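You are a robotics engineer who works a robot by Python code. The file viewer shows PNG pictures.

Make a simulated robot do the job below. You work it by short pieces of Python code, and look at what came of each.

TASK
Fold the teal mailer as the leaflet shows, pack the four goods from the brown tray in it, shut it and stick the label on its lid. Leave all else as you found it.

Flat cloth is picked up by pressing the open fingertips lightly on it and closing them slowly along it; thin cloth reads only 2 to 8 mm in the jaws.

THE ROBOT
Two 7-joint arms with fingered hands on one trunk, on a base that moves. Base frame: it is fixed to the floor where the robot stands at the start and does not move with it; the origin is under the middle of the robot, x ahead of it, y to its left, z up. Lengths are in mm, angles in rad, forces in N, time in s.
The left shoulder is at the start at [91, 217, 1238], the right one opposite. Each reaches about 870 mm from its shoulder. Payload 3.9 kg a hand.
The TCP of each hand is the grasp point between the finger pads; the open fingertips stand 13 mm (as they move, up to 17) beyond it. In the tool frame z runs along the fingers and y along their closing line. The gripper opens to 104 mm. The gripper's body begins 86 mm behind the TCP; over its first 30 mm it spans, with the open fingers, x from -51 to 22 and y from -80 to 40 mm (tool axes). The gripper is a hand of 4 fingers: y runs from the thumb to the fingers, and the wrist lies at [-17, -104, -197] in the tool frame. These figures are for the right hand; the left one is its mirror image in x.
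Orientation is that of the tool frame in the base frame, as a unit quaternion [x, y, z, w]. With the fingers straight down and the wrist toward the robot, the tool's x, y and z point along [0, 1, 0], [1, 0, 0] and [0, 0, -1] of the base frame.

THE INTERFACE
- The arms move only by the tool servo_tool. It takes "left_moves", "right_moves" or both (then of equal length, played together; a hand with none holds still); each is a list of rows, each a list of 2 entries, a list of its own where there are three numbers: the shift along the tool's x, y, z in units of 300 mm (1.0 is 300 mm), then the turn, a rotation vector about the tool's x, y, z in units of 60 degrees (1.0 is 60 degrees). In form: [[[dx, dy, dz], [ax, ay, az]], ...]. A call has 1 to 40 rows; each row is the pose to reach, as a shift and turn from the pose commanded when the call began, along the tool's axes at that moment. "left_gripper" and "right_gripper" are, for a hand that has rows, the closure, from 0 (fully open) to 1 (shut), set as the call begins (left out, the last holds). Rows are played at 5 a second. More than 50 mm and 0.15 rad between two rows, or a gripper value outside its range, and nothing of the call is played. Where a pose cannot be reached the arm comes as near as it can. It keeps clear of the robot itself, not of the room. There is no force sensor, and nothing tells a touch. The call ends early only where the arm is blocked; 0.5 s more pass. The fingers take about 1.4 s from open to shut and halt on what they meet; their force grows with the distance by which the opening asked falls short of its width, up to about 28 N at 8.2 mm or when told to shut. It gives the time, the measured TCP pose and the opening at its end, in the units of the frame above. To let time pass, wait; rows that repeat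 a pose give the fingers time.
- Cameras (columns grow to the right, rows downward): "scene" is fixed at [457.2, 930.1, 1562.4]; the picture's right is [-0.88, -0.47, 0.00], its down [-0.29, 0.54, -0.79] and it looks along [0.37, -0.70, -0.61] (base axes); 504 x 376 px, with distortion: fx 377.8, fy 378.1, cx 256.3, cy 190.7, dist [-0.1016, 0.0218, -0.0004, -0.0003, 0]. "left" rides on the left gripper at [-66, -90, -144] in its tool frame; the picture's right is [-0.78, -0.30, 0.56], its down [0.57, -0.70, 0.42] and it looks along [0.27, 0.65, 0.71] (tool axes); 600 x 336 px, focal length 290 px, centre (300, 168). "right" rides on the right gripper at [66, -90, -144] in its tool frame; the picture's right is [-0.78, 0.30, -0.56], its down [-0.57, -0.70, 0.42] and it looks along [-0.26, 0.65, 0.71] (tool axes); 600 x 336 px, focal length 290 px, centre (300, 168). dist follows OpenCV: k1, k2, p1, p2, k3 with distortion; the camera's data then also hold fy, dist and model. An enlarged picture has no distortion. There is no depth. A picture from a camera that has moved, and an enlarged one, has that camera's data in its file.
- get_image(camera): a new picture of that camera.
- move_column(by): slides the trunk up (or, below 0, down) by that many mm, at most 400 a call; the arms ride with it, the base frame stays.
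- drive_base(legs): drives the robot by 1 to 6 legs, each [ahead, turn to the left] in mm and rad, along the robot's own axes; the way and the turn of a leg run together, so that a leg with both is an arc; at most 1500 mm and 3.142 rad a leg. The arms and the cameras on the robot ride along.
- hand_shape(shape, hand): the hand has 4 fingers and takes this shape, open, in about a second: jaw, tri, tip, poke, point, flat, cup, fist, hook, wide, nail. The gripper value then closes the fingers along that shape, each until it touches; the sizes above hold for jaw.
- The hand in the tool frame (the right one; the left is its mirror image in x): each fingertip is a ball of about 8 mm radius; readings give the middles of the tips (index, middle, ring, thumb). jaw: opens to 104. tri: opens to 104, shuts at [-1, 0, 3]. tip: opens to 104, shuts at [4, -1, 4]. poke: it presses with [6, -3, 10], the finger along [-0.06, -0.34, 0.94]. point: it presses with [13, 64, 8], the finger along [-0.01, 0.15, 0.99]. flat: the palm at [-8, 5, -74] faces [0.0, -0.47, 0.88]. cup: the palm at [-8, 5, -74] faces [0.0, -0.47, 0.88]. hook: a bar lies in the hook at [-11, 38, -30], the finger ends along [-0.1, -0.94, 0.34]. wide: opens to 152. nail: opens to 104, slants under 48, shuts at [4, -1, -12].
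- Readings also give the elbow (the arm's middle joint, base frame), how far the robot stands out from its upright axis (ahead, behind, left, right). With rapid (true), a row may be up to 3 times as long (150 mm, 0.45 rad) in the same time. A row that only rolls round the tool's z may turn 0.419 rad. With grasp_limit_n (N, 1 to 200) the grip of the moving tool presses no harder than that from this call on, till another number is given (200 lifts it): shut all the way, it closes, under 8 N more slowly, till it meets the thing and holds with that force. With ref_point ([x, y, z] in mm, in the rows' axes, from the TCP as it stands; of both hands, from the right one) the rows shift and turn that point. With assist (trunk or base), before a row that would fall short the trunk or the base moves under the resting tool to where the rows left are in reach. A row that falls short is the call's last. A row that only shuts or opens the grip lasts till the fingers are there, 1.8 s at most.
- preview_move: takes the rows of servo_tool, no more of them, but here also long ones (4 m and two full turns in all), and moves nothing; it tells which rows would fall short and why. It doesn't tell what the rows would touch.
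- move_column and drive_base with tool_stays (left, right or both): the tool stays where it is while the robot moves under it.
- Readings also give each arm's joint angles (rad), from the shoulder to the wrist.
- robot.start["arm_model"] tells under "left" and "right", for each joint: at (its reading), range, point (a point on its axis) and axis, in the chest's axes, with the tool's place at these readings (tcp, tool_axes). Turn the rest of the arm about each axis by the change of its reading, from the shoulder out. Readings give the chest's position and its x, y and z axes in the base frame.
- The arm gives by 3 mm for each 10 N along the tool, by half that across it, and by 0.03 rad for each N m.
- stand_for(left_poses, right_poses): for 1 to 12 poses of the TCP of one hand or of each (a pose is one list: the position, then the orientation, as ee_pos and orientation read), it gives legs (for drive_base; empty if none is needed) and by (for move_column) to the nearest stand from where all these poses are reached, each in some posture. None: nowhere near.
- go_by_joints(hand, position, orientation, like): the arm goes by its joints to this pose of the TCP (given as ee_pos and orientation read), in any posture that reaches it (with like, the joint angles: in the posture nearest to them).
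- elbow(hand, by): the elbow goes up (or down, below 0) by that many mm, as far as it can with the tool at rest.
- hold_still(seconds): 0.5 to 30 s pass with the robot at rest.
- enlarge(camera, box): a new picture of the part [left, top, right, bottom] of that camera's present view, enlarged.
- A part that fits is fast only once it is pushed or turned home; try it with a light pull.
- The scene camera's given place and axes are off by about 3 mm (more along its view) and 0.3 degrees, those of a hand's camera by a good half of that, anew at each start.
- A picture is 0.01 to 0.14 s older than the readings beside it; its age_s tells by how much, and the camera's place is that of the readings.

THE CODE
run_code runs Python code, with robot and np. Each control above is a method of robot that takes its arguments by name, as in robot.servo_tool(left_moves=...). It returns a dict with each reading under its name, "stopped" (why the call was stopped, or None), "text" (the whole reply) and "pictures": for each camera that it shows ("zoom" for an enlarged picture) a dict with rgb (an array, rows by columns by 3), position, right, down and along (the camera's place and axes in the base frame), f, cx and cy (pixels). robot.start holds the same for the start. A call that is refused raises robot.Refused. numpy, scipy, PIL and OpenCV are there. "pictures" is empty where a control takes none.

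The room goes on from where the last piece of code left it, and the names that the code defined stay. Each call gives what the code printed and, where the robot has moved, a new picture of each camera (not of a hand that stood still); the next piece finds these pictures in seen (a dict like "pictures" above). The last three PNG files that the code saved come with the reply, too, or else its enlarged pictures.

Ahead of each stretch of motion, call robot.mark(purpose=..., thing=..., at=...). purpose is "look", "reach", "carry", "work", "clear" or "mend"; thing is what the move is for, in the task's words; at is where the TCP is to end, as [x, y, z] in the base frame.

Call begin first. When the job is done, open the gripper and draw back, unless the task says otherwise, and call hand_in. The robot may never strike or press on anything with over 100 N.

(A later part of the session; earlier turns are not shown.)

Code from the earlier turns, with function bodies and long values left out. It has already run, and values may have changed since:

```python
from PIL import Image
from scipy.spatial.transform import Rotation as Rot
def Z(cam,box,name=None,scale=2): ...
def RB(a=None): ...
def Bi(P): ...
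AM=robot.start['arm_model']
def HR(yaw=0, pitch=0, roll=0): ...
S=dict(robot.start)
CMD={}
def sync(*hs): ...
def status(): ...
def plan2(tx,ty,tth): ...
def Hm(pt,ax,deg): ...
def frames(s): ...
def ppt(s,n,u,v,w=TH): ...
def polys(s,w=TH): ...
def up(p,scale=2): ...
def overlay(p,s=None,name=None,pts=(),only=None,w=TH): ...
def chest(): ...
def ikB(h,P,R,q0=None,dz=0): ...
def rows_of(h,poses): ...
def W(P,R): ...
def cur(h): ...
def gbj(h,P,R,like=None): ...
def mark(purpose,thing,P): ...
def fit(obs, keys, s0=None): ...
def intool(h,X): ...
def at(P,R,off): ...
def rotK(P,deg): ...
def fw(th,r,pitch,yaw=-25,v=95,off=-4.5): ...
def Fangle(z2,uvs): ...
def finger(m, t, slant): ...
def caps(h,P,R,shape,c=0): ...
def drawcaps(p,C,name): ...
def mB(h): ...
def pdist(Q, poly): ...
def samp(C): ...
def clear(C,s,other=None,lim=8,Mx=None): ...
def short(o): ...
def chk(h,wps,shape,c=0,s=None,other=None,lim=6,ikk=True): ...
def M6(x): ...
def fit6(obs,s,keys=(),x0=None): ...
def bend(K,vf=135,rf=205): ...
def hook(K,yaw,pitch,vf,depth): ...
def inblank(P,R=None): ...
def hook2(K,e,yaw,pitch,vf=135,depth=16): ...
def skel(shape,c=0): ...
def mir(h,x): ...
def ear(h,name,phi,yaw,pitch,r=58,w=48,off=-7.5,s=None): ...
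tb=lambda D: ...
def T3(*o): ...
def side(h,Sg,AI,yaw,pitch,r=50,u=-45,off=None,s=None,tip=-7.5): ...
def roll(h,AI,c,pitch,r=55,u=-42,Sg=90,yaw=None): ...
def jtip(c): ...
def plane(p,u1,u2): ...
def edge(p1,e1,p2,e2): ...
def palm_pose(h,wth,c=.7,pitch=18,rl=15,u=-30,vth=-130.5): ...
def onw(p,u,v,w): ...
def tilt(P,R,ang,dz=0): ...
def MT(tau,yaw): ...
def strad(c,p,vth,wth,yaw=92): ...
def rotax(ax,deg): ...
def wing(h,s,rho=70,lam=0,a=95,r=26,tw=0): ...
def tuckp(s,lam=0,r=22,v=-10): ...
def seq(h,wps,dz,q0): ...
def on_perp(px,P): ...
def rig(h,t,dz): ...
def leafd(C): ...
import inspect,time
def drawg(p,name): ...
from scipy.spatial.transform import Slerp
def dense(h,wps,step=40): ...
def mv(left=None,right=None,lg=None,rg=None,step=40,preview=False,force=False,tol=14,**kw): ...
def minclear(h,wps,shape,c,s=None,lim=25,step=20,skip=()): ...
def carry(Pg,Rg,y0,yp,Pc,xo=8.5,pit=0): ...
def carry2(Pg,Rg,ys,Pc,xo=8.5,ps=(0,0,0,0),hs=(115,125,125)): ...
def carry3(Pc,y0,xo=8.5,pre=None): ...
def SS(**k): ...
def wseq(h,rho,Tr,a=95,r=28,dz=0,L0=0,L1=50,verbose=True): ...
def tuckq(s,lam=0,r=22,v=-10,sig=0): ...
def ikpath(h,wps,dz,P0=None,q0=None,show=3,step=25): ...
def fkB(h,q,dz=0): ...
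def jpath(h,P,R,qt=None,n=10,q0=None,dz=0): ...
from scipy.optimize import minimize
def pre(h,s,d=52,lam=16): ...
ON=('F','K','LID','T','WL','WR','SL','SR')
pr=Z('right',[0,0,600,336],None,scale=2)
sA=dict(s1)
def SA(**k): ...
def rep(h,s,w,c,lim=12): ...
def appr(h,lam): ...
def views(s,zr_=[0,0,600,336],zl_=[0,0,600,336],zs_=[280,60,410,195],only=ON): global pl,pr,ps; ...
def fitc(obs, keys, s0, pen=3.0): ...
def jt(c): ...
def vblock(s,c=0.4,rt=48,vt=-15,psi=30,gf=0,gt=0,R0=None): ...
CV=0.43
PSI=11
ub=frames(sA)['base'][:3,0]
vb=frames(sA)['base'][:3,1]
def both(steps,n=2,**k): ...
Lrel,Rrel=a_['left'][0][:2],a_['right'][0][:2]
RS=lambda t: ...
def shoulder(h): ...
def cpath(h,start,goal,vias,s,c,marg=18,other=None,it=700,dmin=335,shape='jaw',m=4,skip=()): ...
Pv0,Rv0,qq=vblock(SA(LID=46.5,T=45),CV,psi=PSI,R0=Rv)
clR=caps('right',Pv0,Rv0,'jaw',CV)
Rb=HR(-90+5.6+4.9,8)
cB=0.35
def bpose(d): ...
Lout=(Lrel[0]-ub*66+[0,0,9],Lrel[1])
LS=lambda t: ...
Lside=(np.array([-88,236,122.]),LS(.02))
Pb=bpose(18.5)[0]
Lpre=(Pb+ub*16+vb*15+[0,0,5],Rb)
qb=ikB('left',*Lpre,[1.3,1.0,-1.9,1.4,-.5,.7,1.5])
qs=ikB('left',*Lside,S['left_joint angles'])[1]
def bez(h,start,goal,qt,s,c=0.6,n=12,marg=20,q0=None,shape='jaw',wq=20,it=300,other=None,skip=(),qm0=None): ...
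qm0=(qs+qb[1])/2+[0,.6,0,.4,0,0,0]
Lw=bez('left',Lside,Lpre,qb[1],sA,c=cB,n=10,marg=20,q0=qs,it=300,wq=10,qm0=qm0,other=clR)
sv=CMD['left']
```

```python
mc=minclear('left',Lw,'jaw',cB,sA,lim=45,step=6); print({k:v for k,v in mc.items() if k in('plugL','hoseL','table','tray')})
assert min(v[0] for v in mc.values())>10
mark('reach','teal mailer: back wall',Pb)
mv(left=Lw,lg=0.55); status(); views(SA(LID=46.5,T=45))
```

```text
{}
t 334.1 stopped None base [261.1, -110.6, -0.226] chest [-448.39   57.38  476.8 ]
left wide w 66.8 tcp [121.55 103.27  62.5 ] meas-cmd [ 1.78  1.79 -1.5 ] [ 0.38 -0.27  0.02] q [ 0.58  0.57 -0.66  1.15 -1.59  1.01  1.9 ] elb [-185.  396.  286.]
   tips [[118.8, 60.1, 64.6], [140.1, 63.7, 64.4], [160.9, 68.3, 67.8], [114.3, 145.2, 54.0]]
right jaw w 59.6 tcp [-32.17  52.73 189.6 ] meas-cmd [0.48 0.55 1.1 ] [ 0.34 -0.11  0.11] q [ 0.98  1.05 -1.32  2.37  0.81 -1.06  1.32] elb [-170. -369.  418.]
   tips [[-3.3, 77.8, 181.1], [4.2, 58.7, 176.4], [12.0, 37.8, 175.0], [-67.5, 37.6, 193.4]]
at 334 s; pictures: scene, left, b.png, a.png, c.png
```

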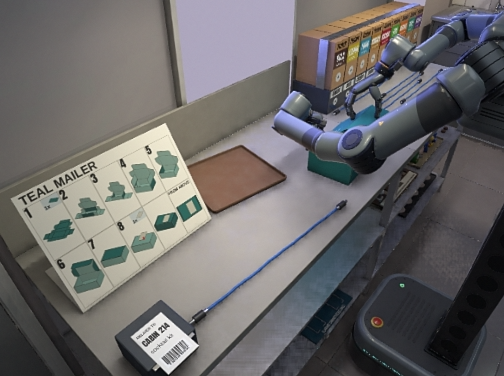

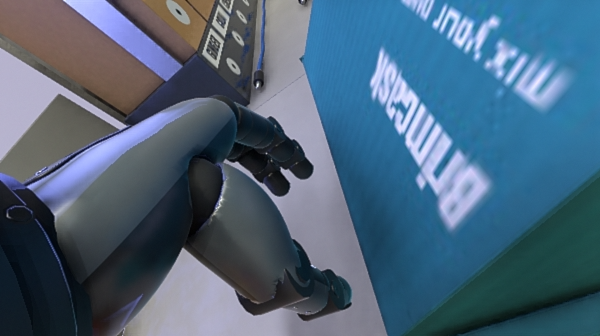

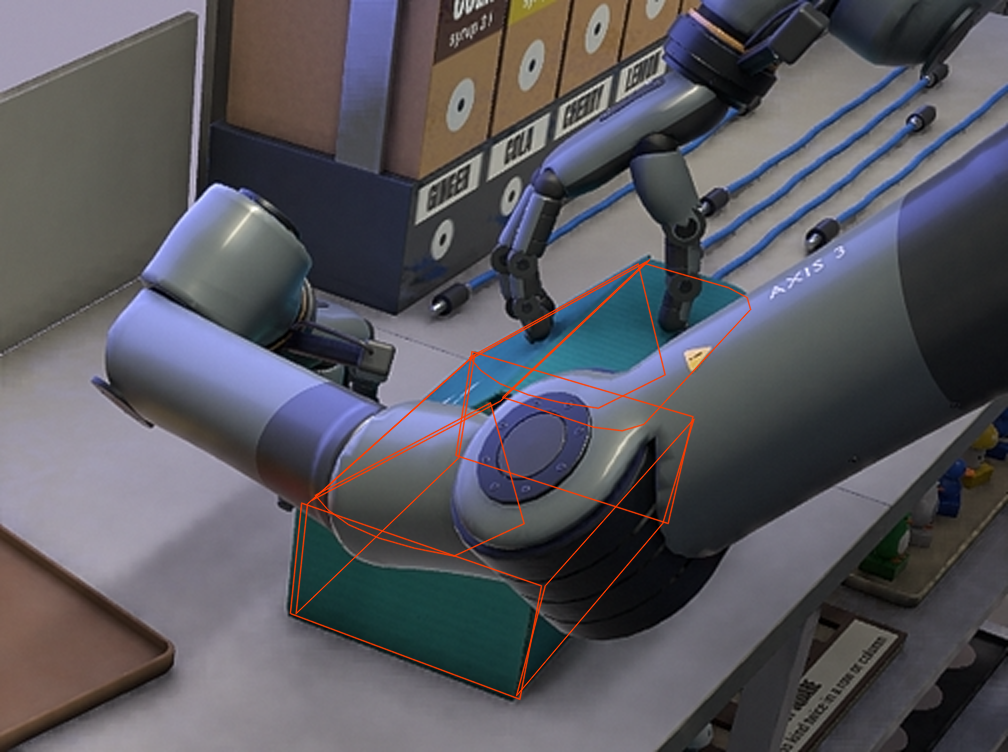

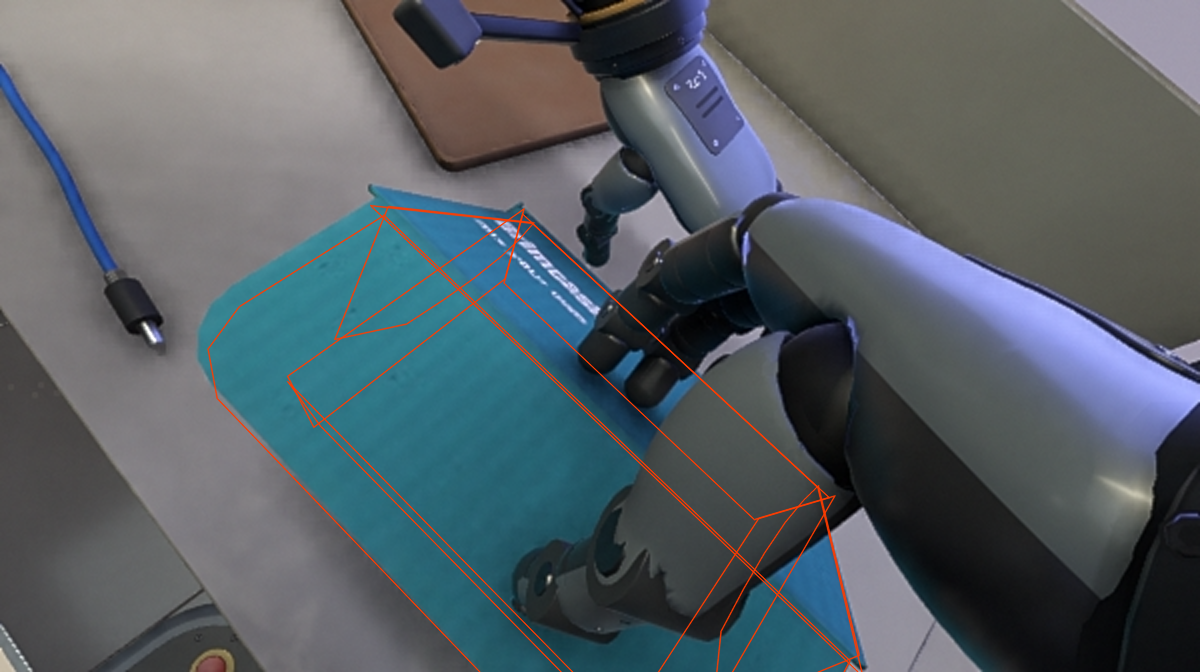

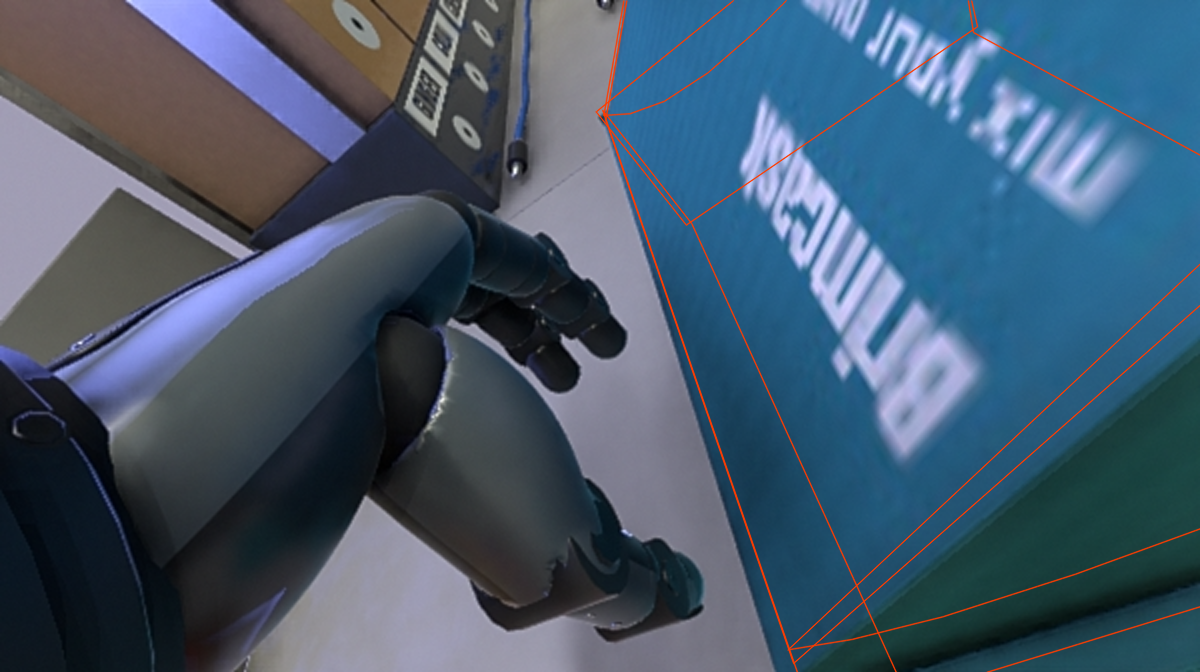

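```python
sync('left')
Pb=bpose(17.5)[0]
mv(left=[(Pb+ub*5+vb*3,Rb,1),(Pb,Rb,1)]); print(mB('left')[0],Pb)
def vrows(path,n=2,**k):
    o=[];R0v=cur('right')[1]
    for L,T in path:
        P,R,_=vblock(SA(LID=L,T=T),CV,psi=PSI,R0=R0v,**k); R0v=R; o.append((P,R,n))
    return o
sA['du']=11.5
w_=vrows([(48,56),(50,67),(52,78)])
mark('work','teal mailer: tuck flap',w_[-1][0])
mv(right=w_); status(); views(SA(LID=52,T=78))
```

```text
[103.13  86.64  60.3 ] [104.11  85.09  59.  ]
t 336.4 stopped None base [261.1, -110.6, -0.226] chest [-448.32   58.01  475.9 ]
left wide w 67.0 tcp [103.05  86.52  60.5 ] meas-cmd [-1.06  1.43  1.5 ] [ 0.07  0.12 -0.13] q [ 0.56  0.57 -0.68  1.22 -1.61  0.99  1.96] elb [-193.  402.  278.]
   tips [[100.2, 43.4, 62.8], [121.5, 46.9, 62.5], [142.3, 51.4, 65.7], [95.9, 128.4, 51.9]]
right jaw w 60.1 tcp [-35.49  52.02 164.  ] meas-cmd [1.19 1.06 3.08] [ 0.    0.35 -0.13] q [ 0.6   1.1  -1.35  2.38 -0.03 -0.8   1.51] elb [-242. -397.  366.]
   tips [[-6.0, 76.8, 170.6], [3.1, 58.7, 165.0], [11.3, 38.0, 162.3], [-71.4, 37.8, 152.8]]
at 336 s; pictures: scene, right, left, b.png, a.png, c.png
```

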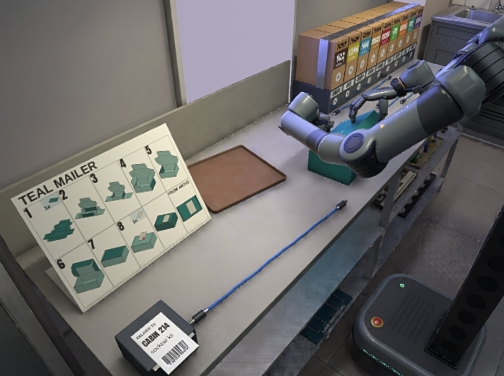

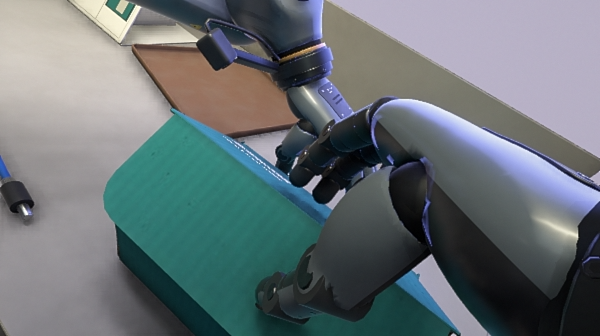

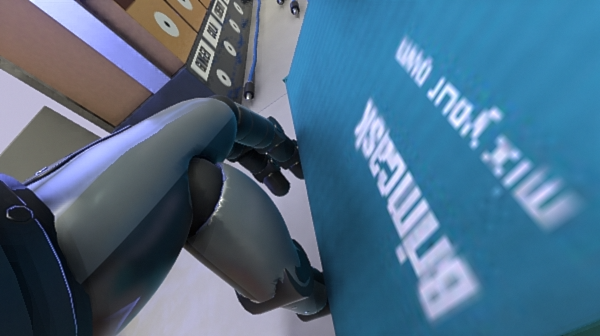

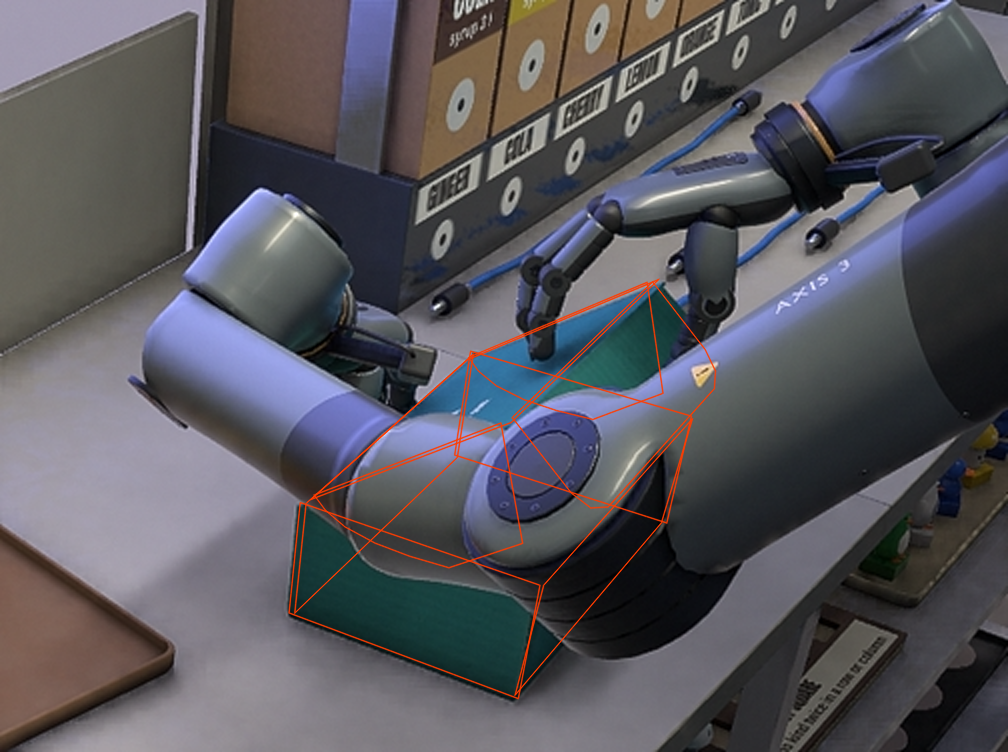

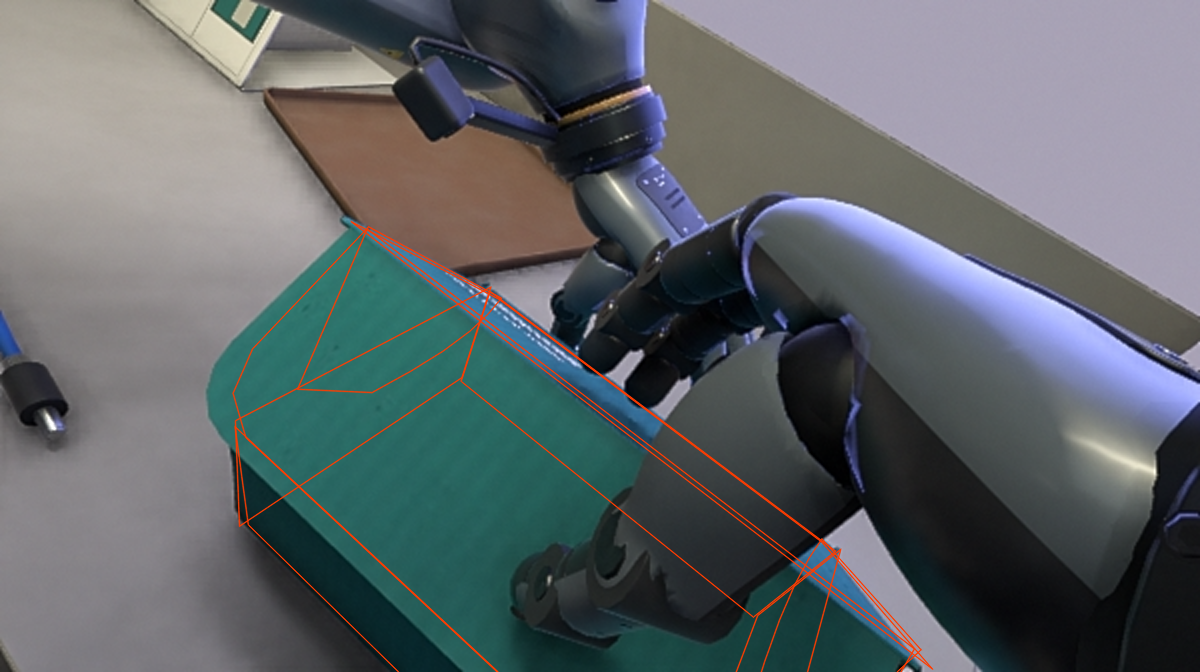

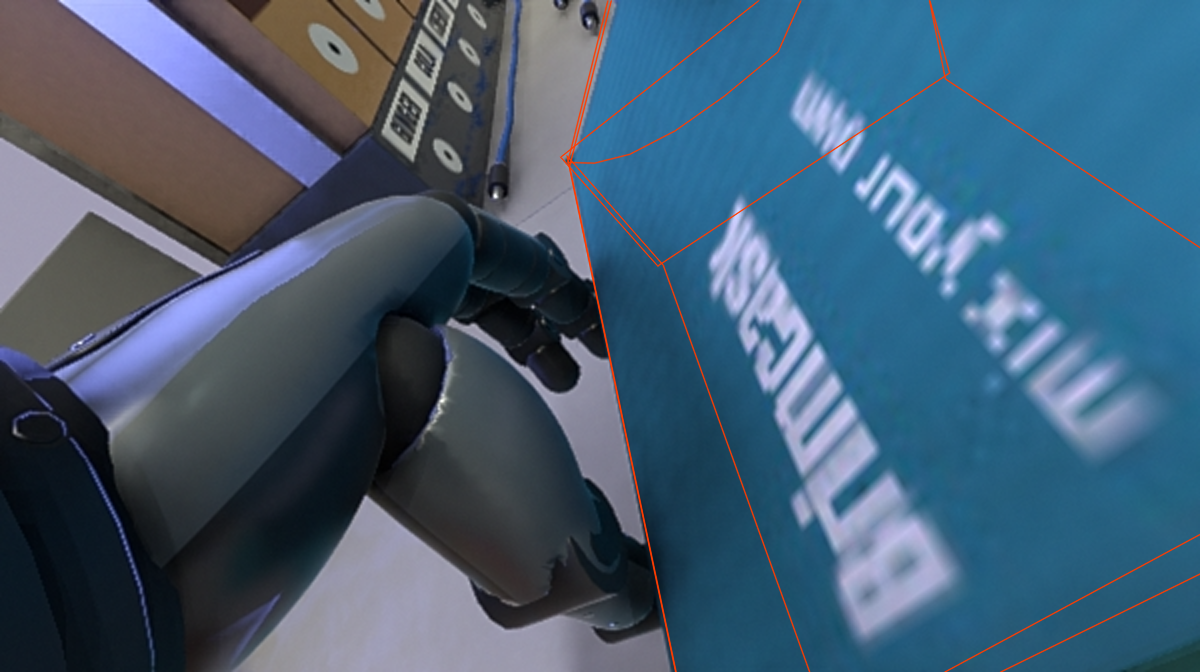

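```python
w_=vrows([(53.5,90),(55,101),(56,112)])
mv(right=w_); status(); views(SA(LID=56,T=106))
overlay(pr,SA(LID=56,T=106),'/tmp/a.png',only=ON,w=0);
```

```text
t 338.2 stopped None base [261.1, -110.6, -0.226] chest [-448.09   58.37  475.8 ]
left wide w 67.0 tcp [103.15  86.54  60.2 ] meas-cmd [-0.96  1.45  1.2 ] [ 0.06  0.13 -0.02] q [ 0.56  0.57 -0.68  1.22 -1.62  0.99  1.96] elb [-193.  402.  278.]
   tips [[101.0, 44.8, 60.1], [121.4, 48.4, 62.0], [142.5, 51.5, 65.4], [97.1, 124.7, 51.9]]
right jaw w 57.1 tcp [-21.32  51.27 136.6 ] meas-cmd [-0.22 -0.76  0.83] [0.28 0.11 0.22] q [ 0.42  1.04 -1.28  2.23 -0.33 -0.62  1.59] elb [-271. -393.  329.]
   tips [[6.6, 75.9, 148.5], [16.7, 58.3, 142.9], [25.6, 38.0, 139.9], [-52.5, 38.5, 121.0]]
at 338 s; pictures: scene, right, b.png, c.png, a.png
```

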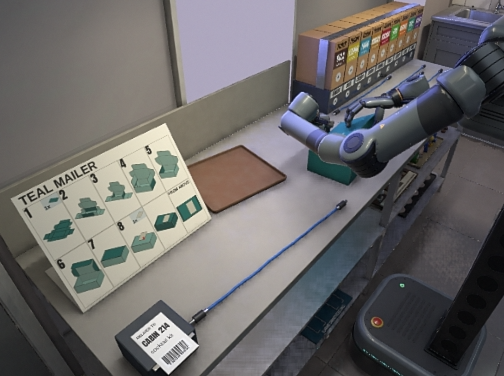

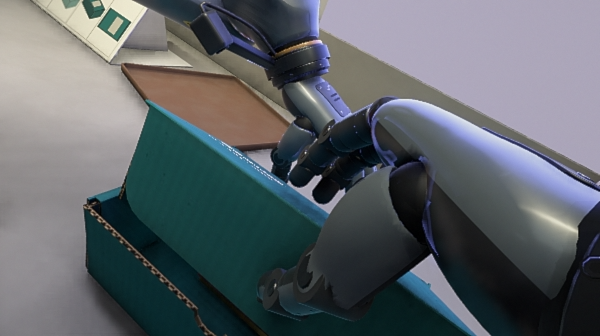

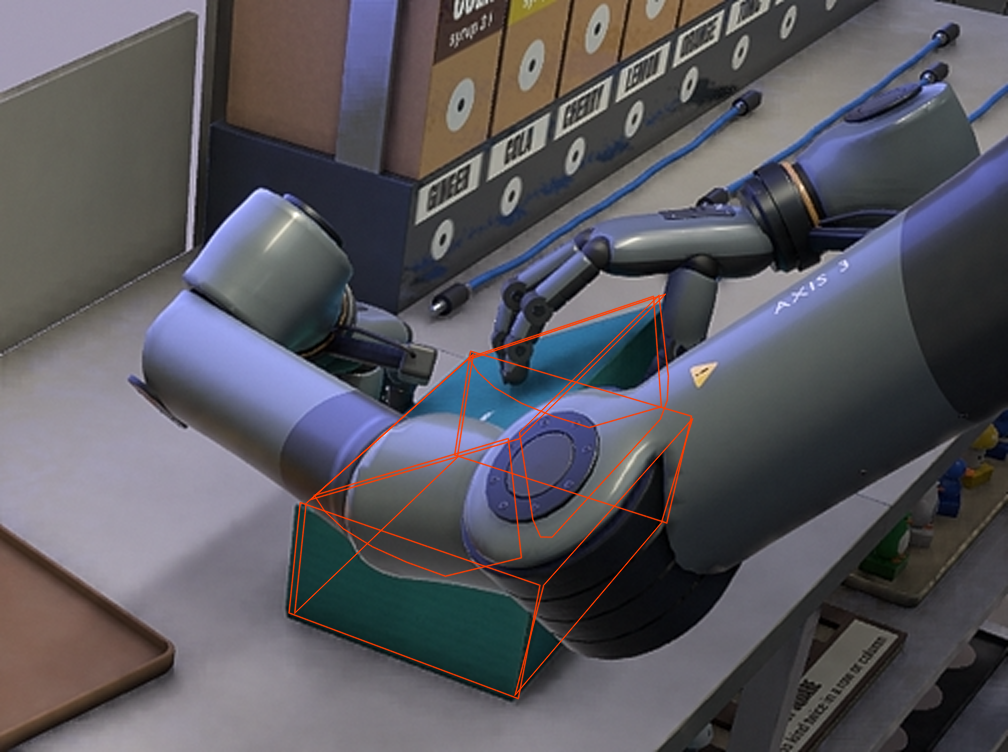

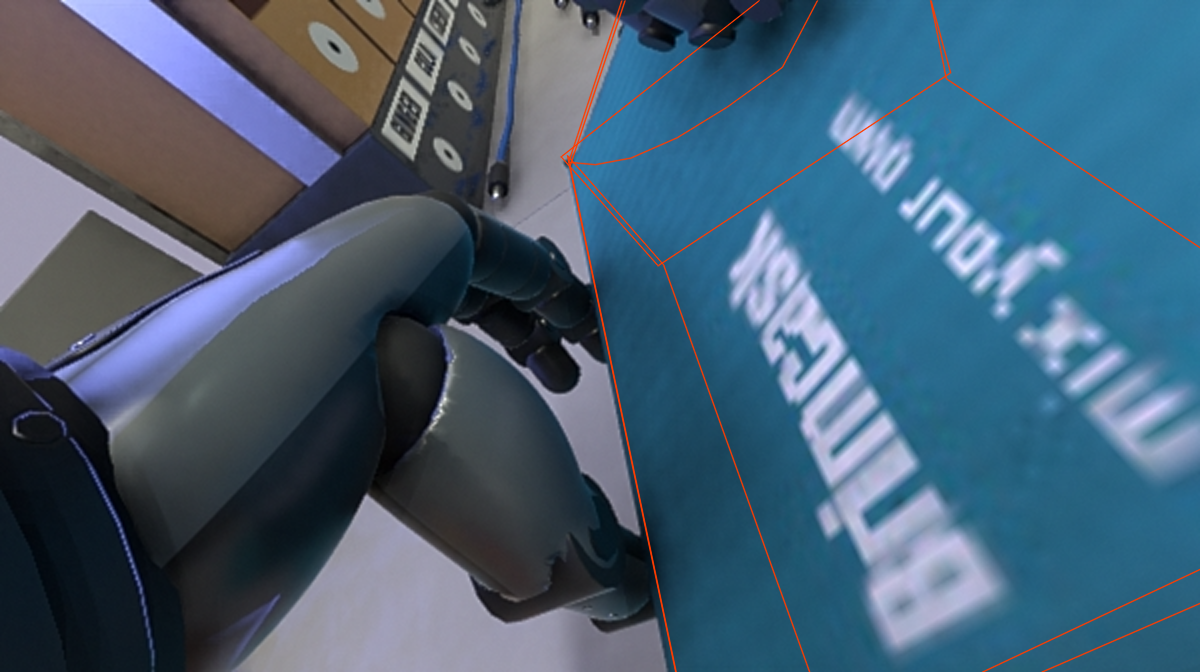

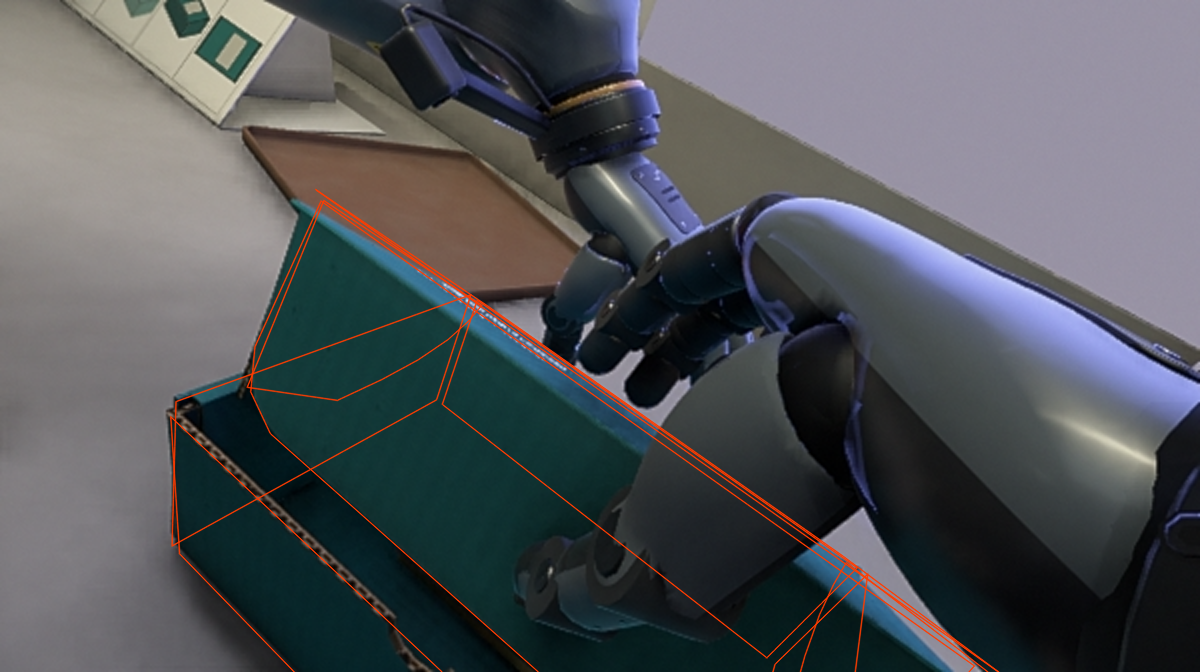

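```python
zz=Z('right',[60,80,360,336],None,scale=2)
im=np.clip((zz['rgb']/255.)**.55*255,0,255).astype(np.uint8); zz2=dict(zz); zz2['rgb']=im
Image.fromarray(im).save('/tmp/a.png'); overlay(zz2,SA(LID=59,T=112),'/tmp/b.png',only=('F','T','LID','SL'),w=0);
```

```text
at 338 s; pictures: a.png, b.png
```

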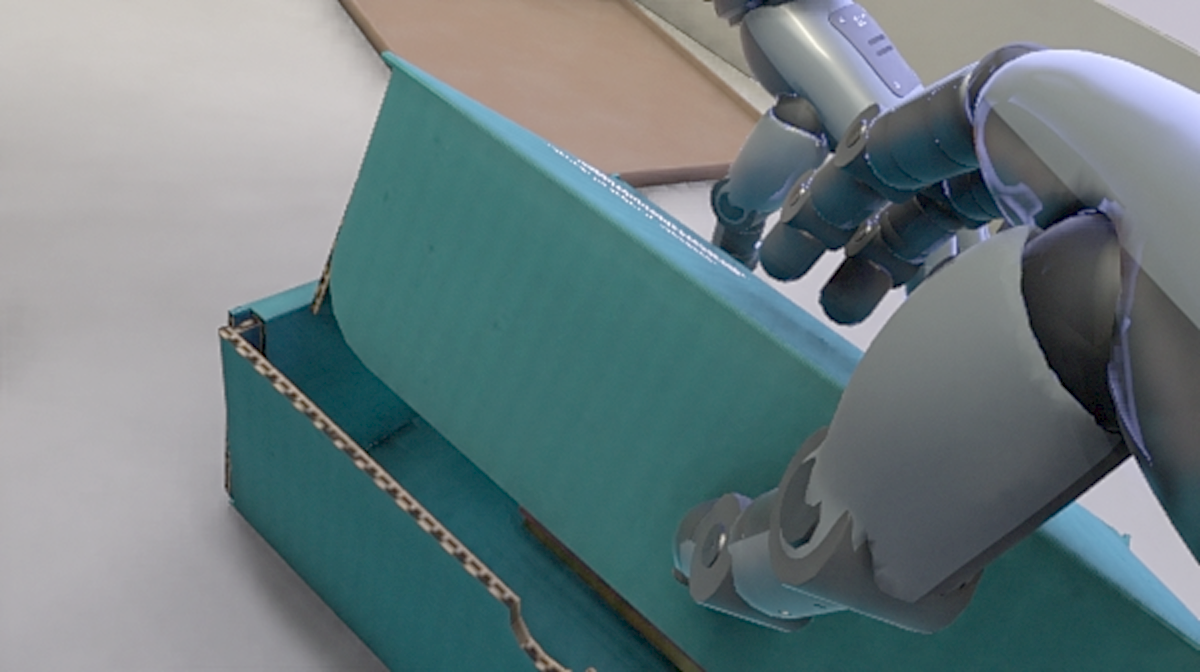

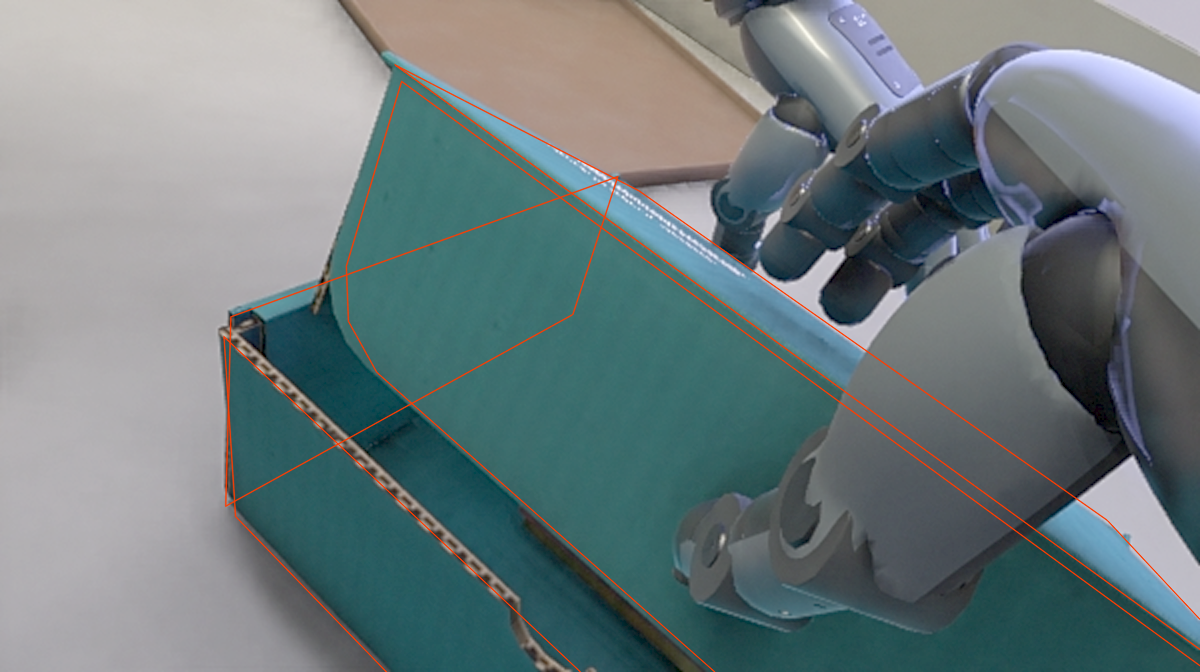

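```python
w_=vrows([(59,111),(62,109),(65,108)])
mv(right=w_); status(); views(SA(LID=68,T=108))
zz=Z('right',[60,80,400,336],None,scale=2)
im=np.clip((zz['rgb']/255.)**.55*255,0,255).astype(np.uint8); zz2=dict(zz); zz2['rgb']=im
overlay(zz2,SA(LID=68,T=108),'/tmp/a.png',only=('F','T','LID','SL'),w=0);
```

```text
t 340.0 stopped None base [261.1, -110.6, -0.226] chest [-447.85   57.71  475.7 ]
left wide w 68.1 tcp [103.27  86.47  60.1 ] meas-cmd [-0.84  1.38  1.1 ] [ 0.04  0.24 -0.03] q [ 0.56  0.57 -0.68  1.22 -1.62  0.98  1.96] elb [-193.  402.  278.]
   tips [[101.1, 44.7, 60.0], [121.5, 48.3, 61.9], [142.6, 51.5, 65.2], [96.5, 125.5, 51.9]]
right jaw w 58.9 tcp [-29.76  52.02 119.2 ] meas-cmd [ 1.77  0.93 -0.1 ] [ 0.1   0.05 -0.09] q [ 0.2   0.96 -1.18  2.11 -0.76 -0.51  1.72] elb [-320. -387.  296.]
   tips [[-4.1, 76.3, 136.0], [6.7, 58.8, 131.8], [15.9, 38.4, 129.9], [-59.4, 38.7, 97.7]]
at 340 s; pictures: scene, right, b.png, c.png, a.png
```

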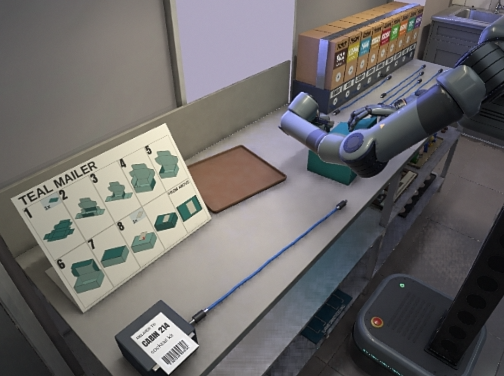

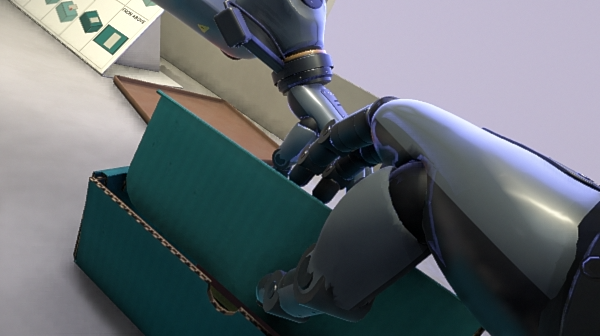

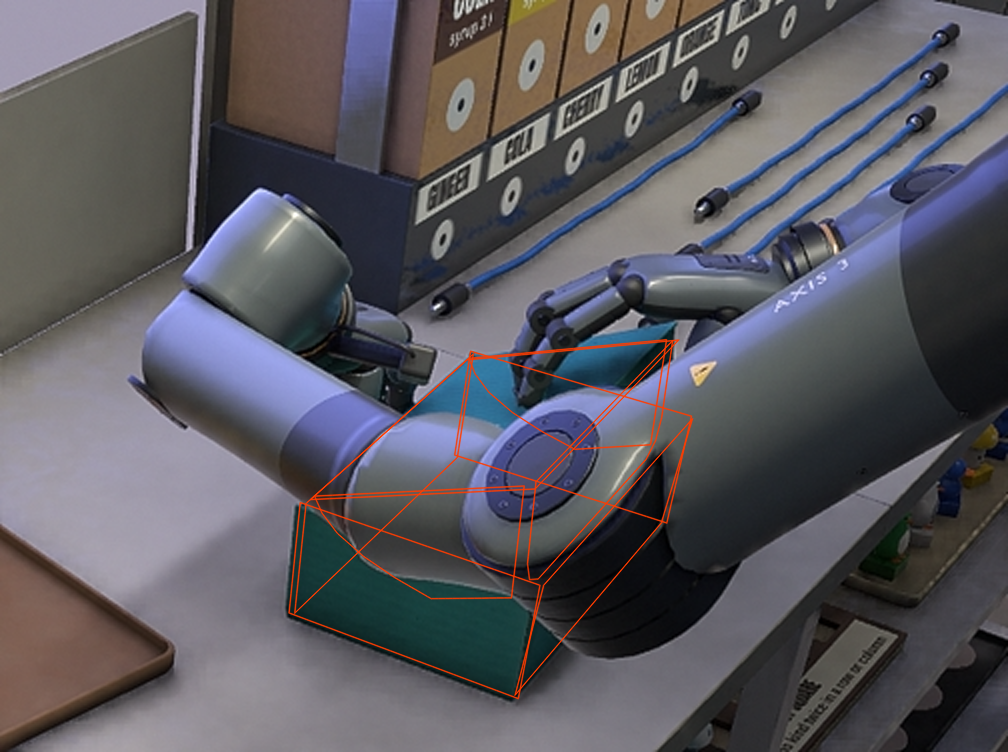

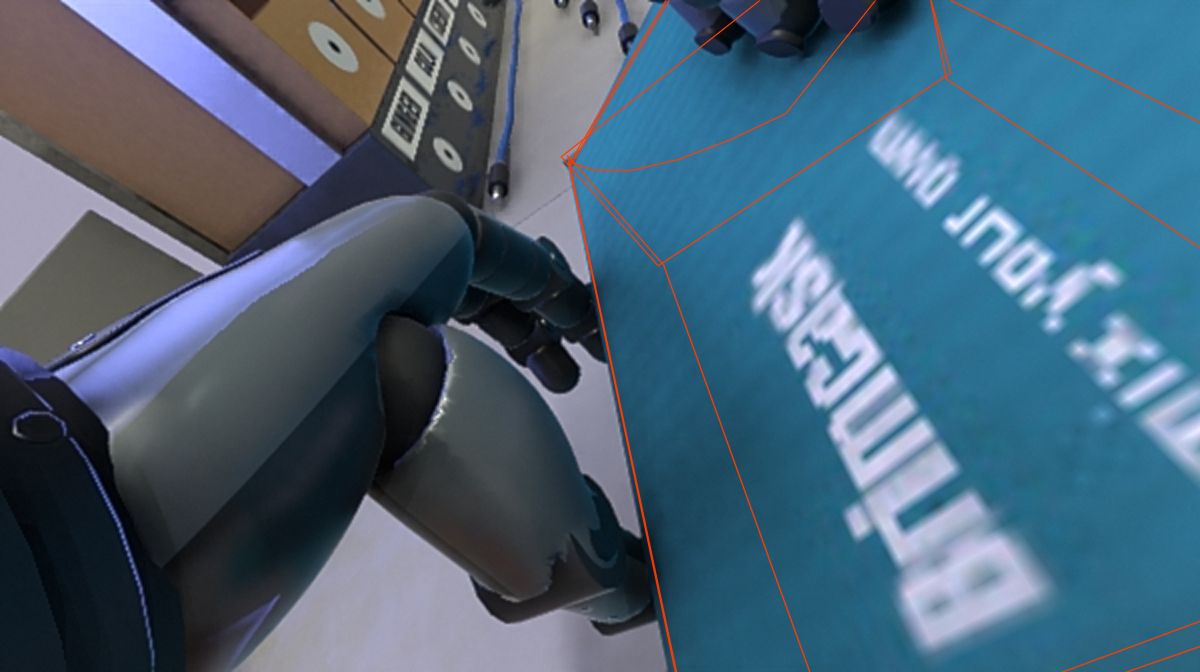

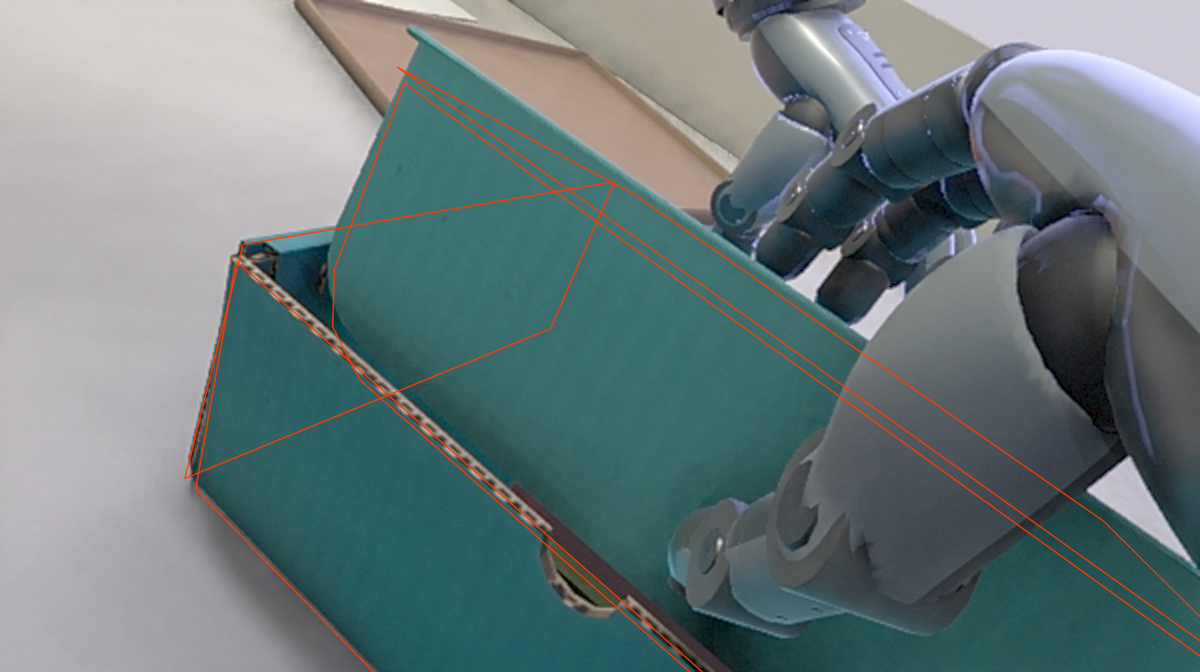

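```python
P_,R_=cur('right'); tt=np.array(S['right_fingertips']); M=frames(SA(LID=64.5))['LID']
tl=(P_+tt@R_.T-M[:3,3])@M[:3,:3]; print(tl.round(1))
Rend=HR(PSI+4.9+3,-7,0)
slC=Slerp([0,1],Rot.from_matrix([R_,Rend]))
def lidrow(L,t,extra=0):
    R=slC(t).as_matrix(); M=frames(SA(LID=L))['LID']
    X=ppt(SA(LID=L),'LID',tl[1,0]-8*t,tl[1,1],-8)
    P=X-R@tt[1]; q=(P+tt@R.T-M[:3,3])@M[:3,:3]
    P=P-M[:3,2]*(q[:2,2].max()+8-extra); return P,R
rowsC=[(*lidrow(L,t),2) for L,t in((67.5,.2),(71,.42),(76,.62),(82,.82))]
for (P,R,_),L in zip(rowsC+[(*lidrow(90,1),2)],(67.5,71,76,82,90)):
    s=SA(LID=L,T={67.5:102,71:101,76:99,82:95,90:90}[L]); print(L,P.round(),(P+tt@R.T).round().tolist(),short(clear(caps('right',P,R,'jaw',CV),s,caps('left',*mB('left'),'jaw',cB),8)))
mv(right=rowsC+[lidrow(90,1)],preview=True)
```

```text
[[264.   17.9  -7.1]
 [253.9  -0.5  -7.3]
 [246.3 -21.6  -8.9]
 [300.1 -15.   52.6]]
67.5 [-33.  51. 119.] [[-6.0, 76.0, 131.0], [4.0, 58.0, 128.0], [13.0, 37.0, 127.0], [-65.0, 37.0, 102.0]] t2|T:0.7 f12|LID:0.8 f02|LID:1.2 f22|LID:3.3
71 [-35.  52. 118.] [[-6.0, 77.0, 124.0], [3.0, 58.0, 122.0], [11.0, 37.0, 122.0], [-69.0, 37.0, 106.0]] f12|LID:0.7 f02|LID:1.4 f22|LID:3.6 t2|T:4.6
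76 [-37.  53. 115.] [[-6.0, 77.0, 115.0], [2.0, 58.0, 114.0], [9.0, 36.0, 116.0], [-73.0, 38.0, 107.0]] f12|LID:0.7 f02|LID:1.5 f22|LID:3.9 t2|T:6.5
82 [-38.  54. 110.] [[-7.0, 77.0, 105.0], [1.0, 58.0, 105.0], [7.0, 36.0, 108.0], [-75.0, 40.0, 107.0]] f12|LID:0.9 f02|LID:1.6 f22|LID:4.6 t2|LID:6.8 t2|T:6.8
90 [-38.  56. 101.] [[-7.0, 77.0, 92.0], [-0.0, 57.0, 93.0], [6.0, 36.0, 97.0], [-75.0, 43.0, 103.0]] f12|LID:1.1 f02|LID:1.7 f22|LID:5.0
9 rows every row is in reach
at 340 s; pictures: scene
```

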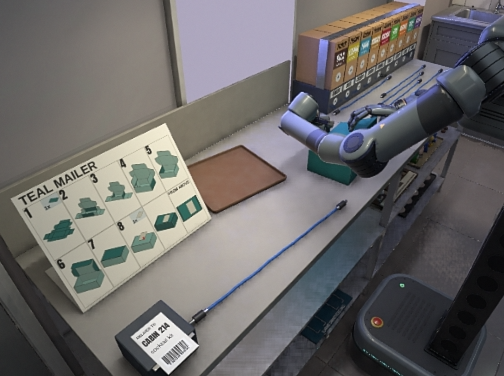

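```python
mark('work','teal mailer: lid',rowsC[-1][0])
mv(right=rowsC); status(); views(SA(LID=81,T=95))
zz=Z('right',[60,80,400,336],None,scale=2)
im=np.clip((zz['rgb']/255.)**.6*255,0,255).astype(np.uint8); zz2=dict(zz); zz2['rgb']=im
overlay(zz2,SA(LID=81,T=95),'/tmp/a.png',only=('F','LID','SL'),w=0);
```

```text
t 341.9 stopped None base [261.1, -110.6, -0.226] chest [-447.22   57.64  477.3 ]
left wide w 68.5 tcp [102.31  86.67  60.  ] meas-cmd [-1.81  1.58  1.  ] [ 0.04  0.24 -0.03] q [ 0.56  0.56 -0.69  1.22 -1.62  0.98  1.96] elb [-192.  399.  279.]
   tips [[99.9, 44.5, 60.7], [120.6, 48.5, 61.8], [141.6, 51.7, 65.1], [95.2, 125.9, 51.5]]
right jaw w 58.2 tcp [-35.3   55.43 111.6 ] meas-cmd [2.86 1.19 2.03] [ 0.15 -0.12 -0.1 ] q [ 0.66  0.83 -1.39  2.26  0.17 -1.23  1.33] elb [-205. -346.  324.]
   tips [[-3.9, 78.4, 107.4], [3.4, 58.1, 107.0], [11.4, 37.8, 110.1], [-70.7, 42.1, 108.3]]
at 342 s; pictures: scene, right, b.png, c.png, a.png
```

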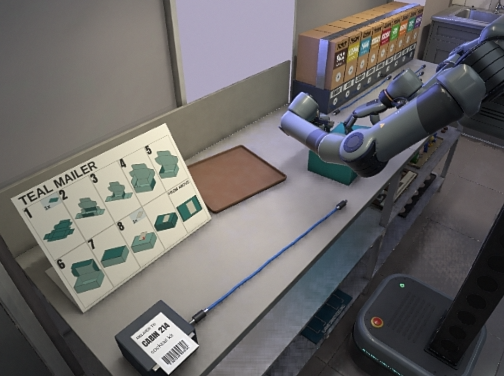

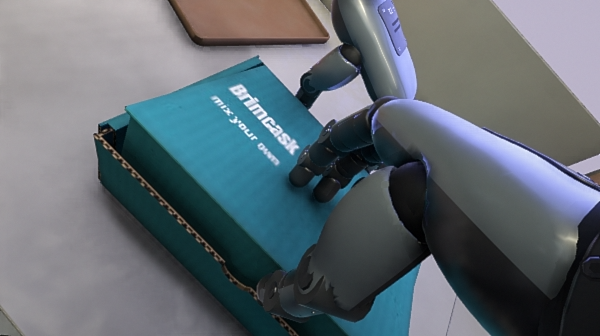

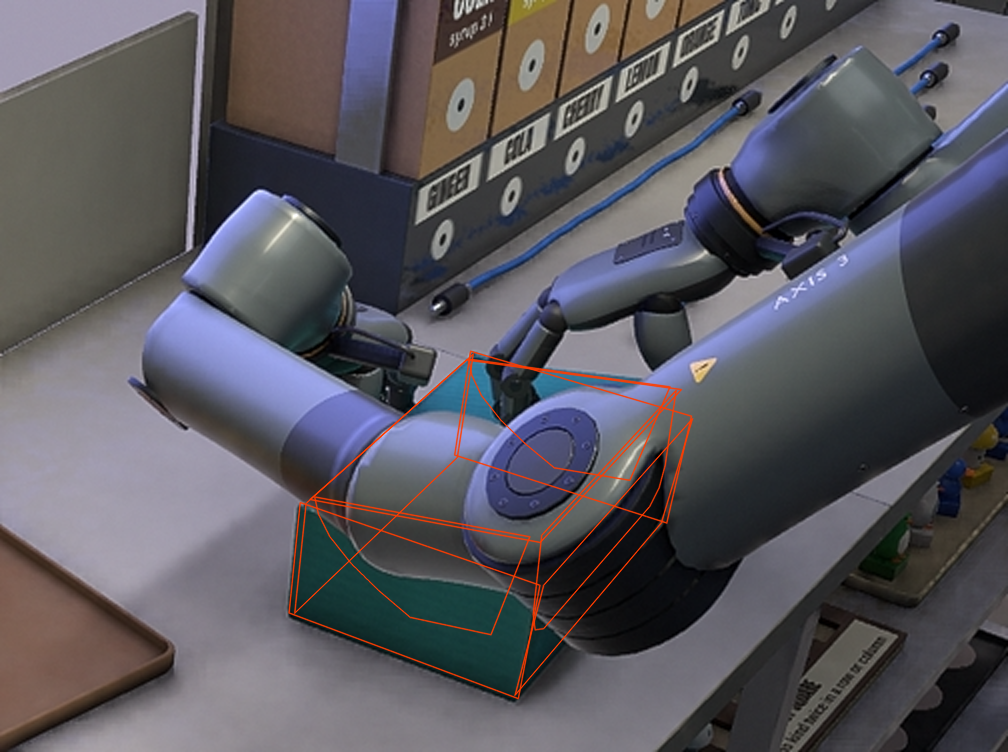

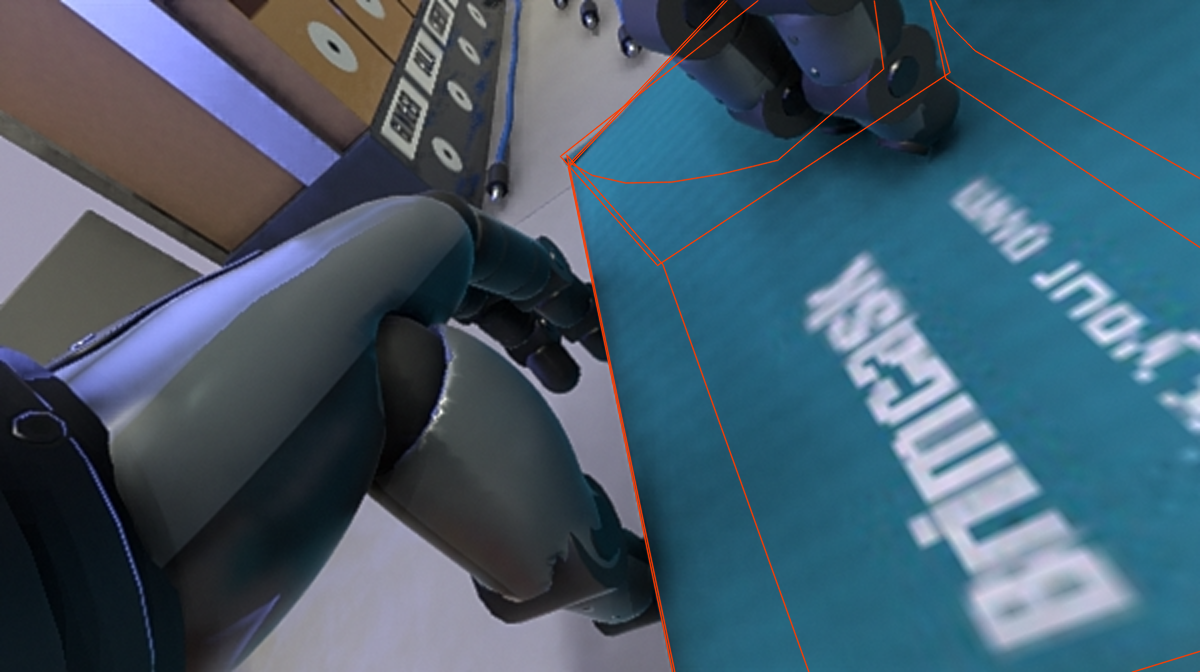

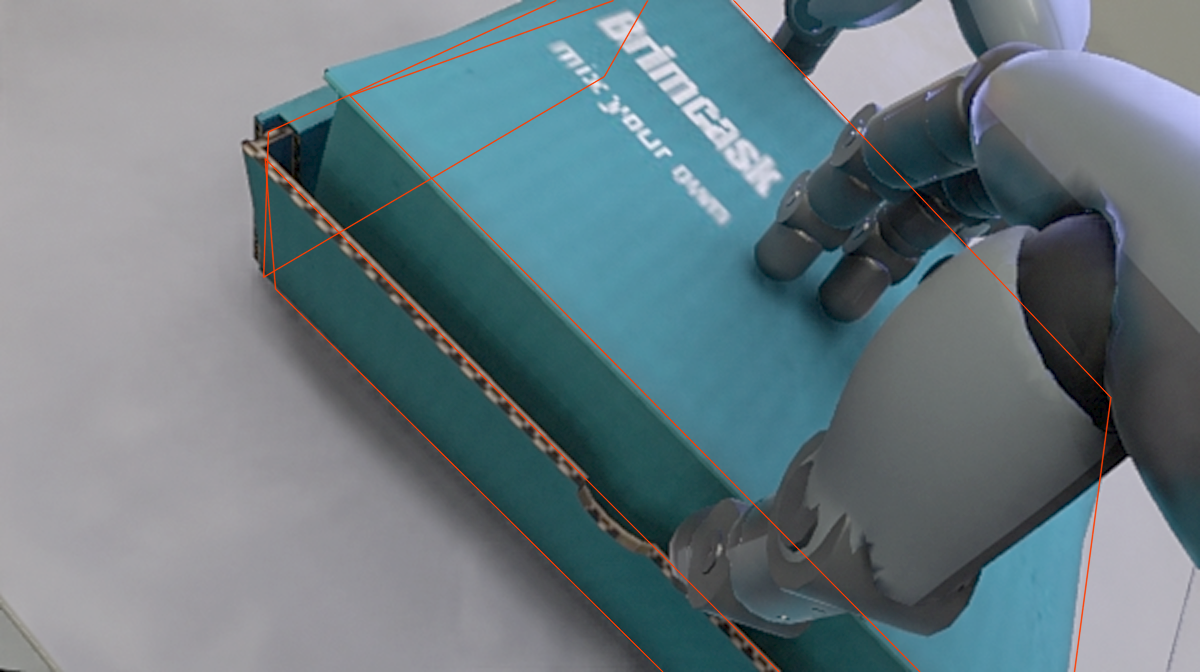

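```python
P,R=lidrow(90,1)
mark('work','teal mailer: lid',P)
mv(right=[(*lidrow(86,.92),2),(P+[0,0,-2],R,2)]); status(); views(SA(LID=90,T=90))
zz=Z('right',[60,60,440,336],None,scale=2)
im=np.clip((zz['rgb']/255.)**.6*255,0,255).astype(np.uint8); zz2=dict(zz); zz2['rgb']=im
Image.fromarray(im).save('/tmp/a.png')
```

```text
t 343.2 stopped None base [261.1, -110.6, -0.226] chest [-447.51   57.57  477.3 ]
left wide w 68.6 tcp [102.19  86.75  60.2 ] meas-cmd [-1.93  1.66  1.2 ] [ 0.06  0.13 -0.02] q [ 0.56  0.56 -0.68  1.22 -1.62  0.98  1.96] elb [-192.  399.  279.]
   tips [[99.8, 44.6, 60.9], [120.4, 48.6, 62.0], [141.5, 51.8, 65.4], [95.1, 125.9, 51.7]]
right jaw w 57.9 tcp [-37.16  57.9  100.3 ] meas-cmd [1.27 2.05 1.26] [ 0.23 -0.2  -0.07] q [ 0.71  0.76 -1.38  2.2   0.3  -1.34  1.31] elb [-188. -324.  322.]
   tips [[-5.7, 79.4, 91.5], [0.6, 59.4, 91.5], [8.8, 38.7, 96.3], [-73.0, 45.5, 101.2]]
at 343 s; pictures: scene, right, b.png, c.png, a.png
```

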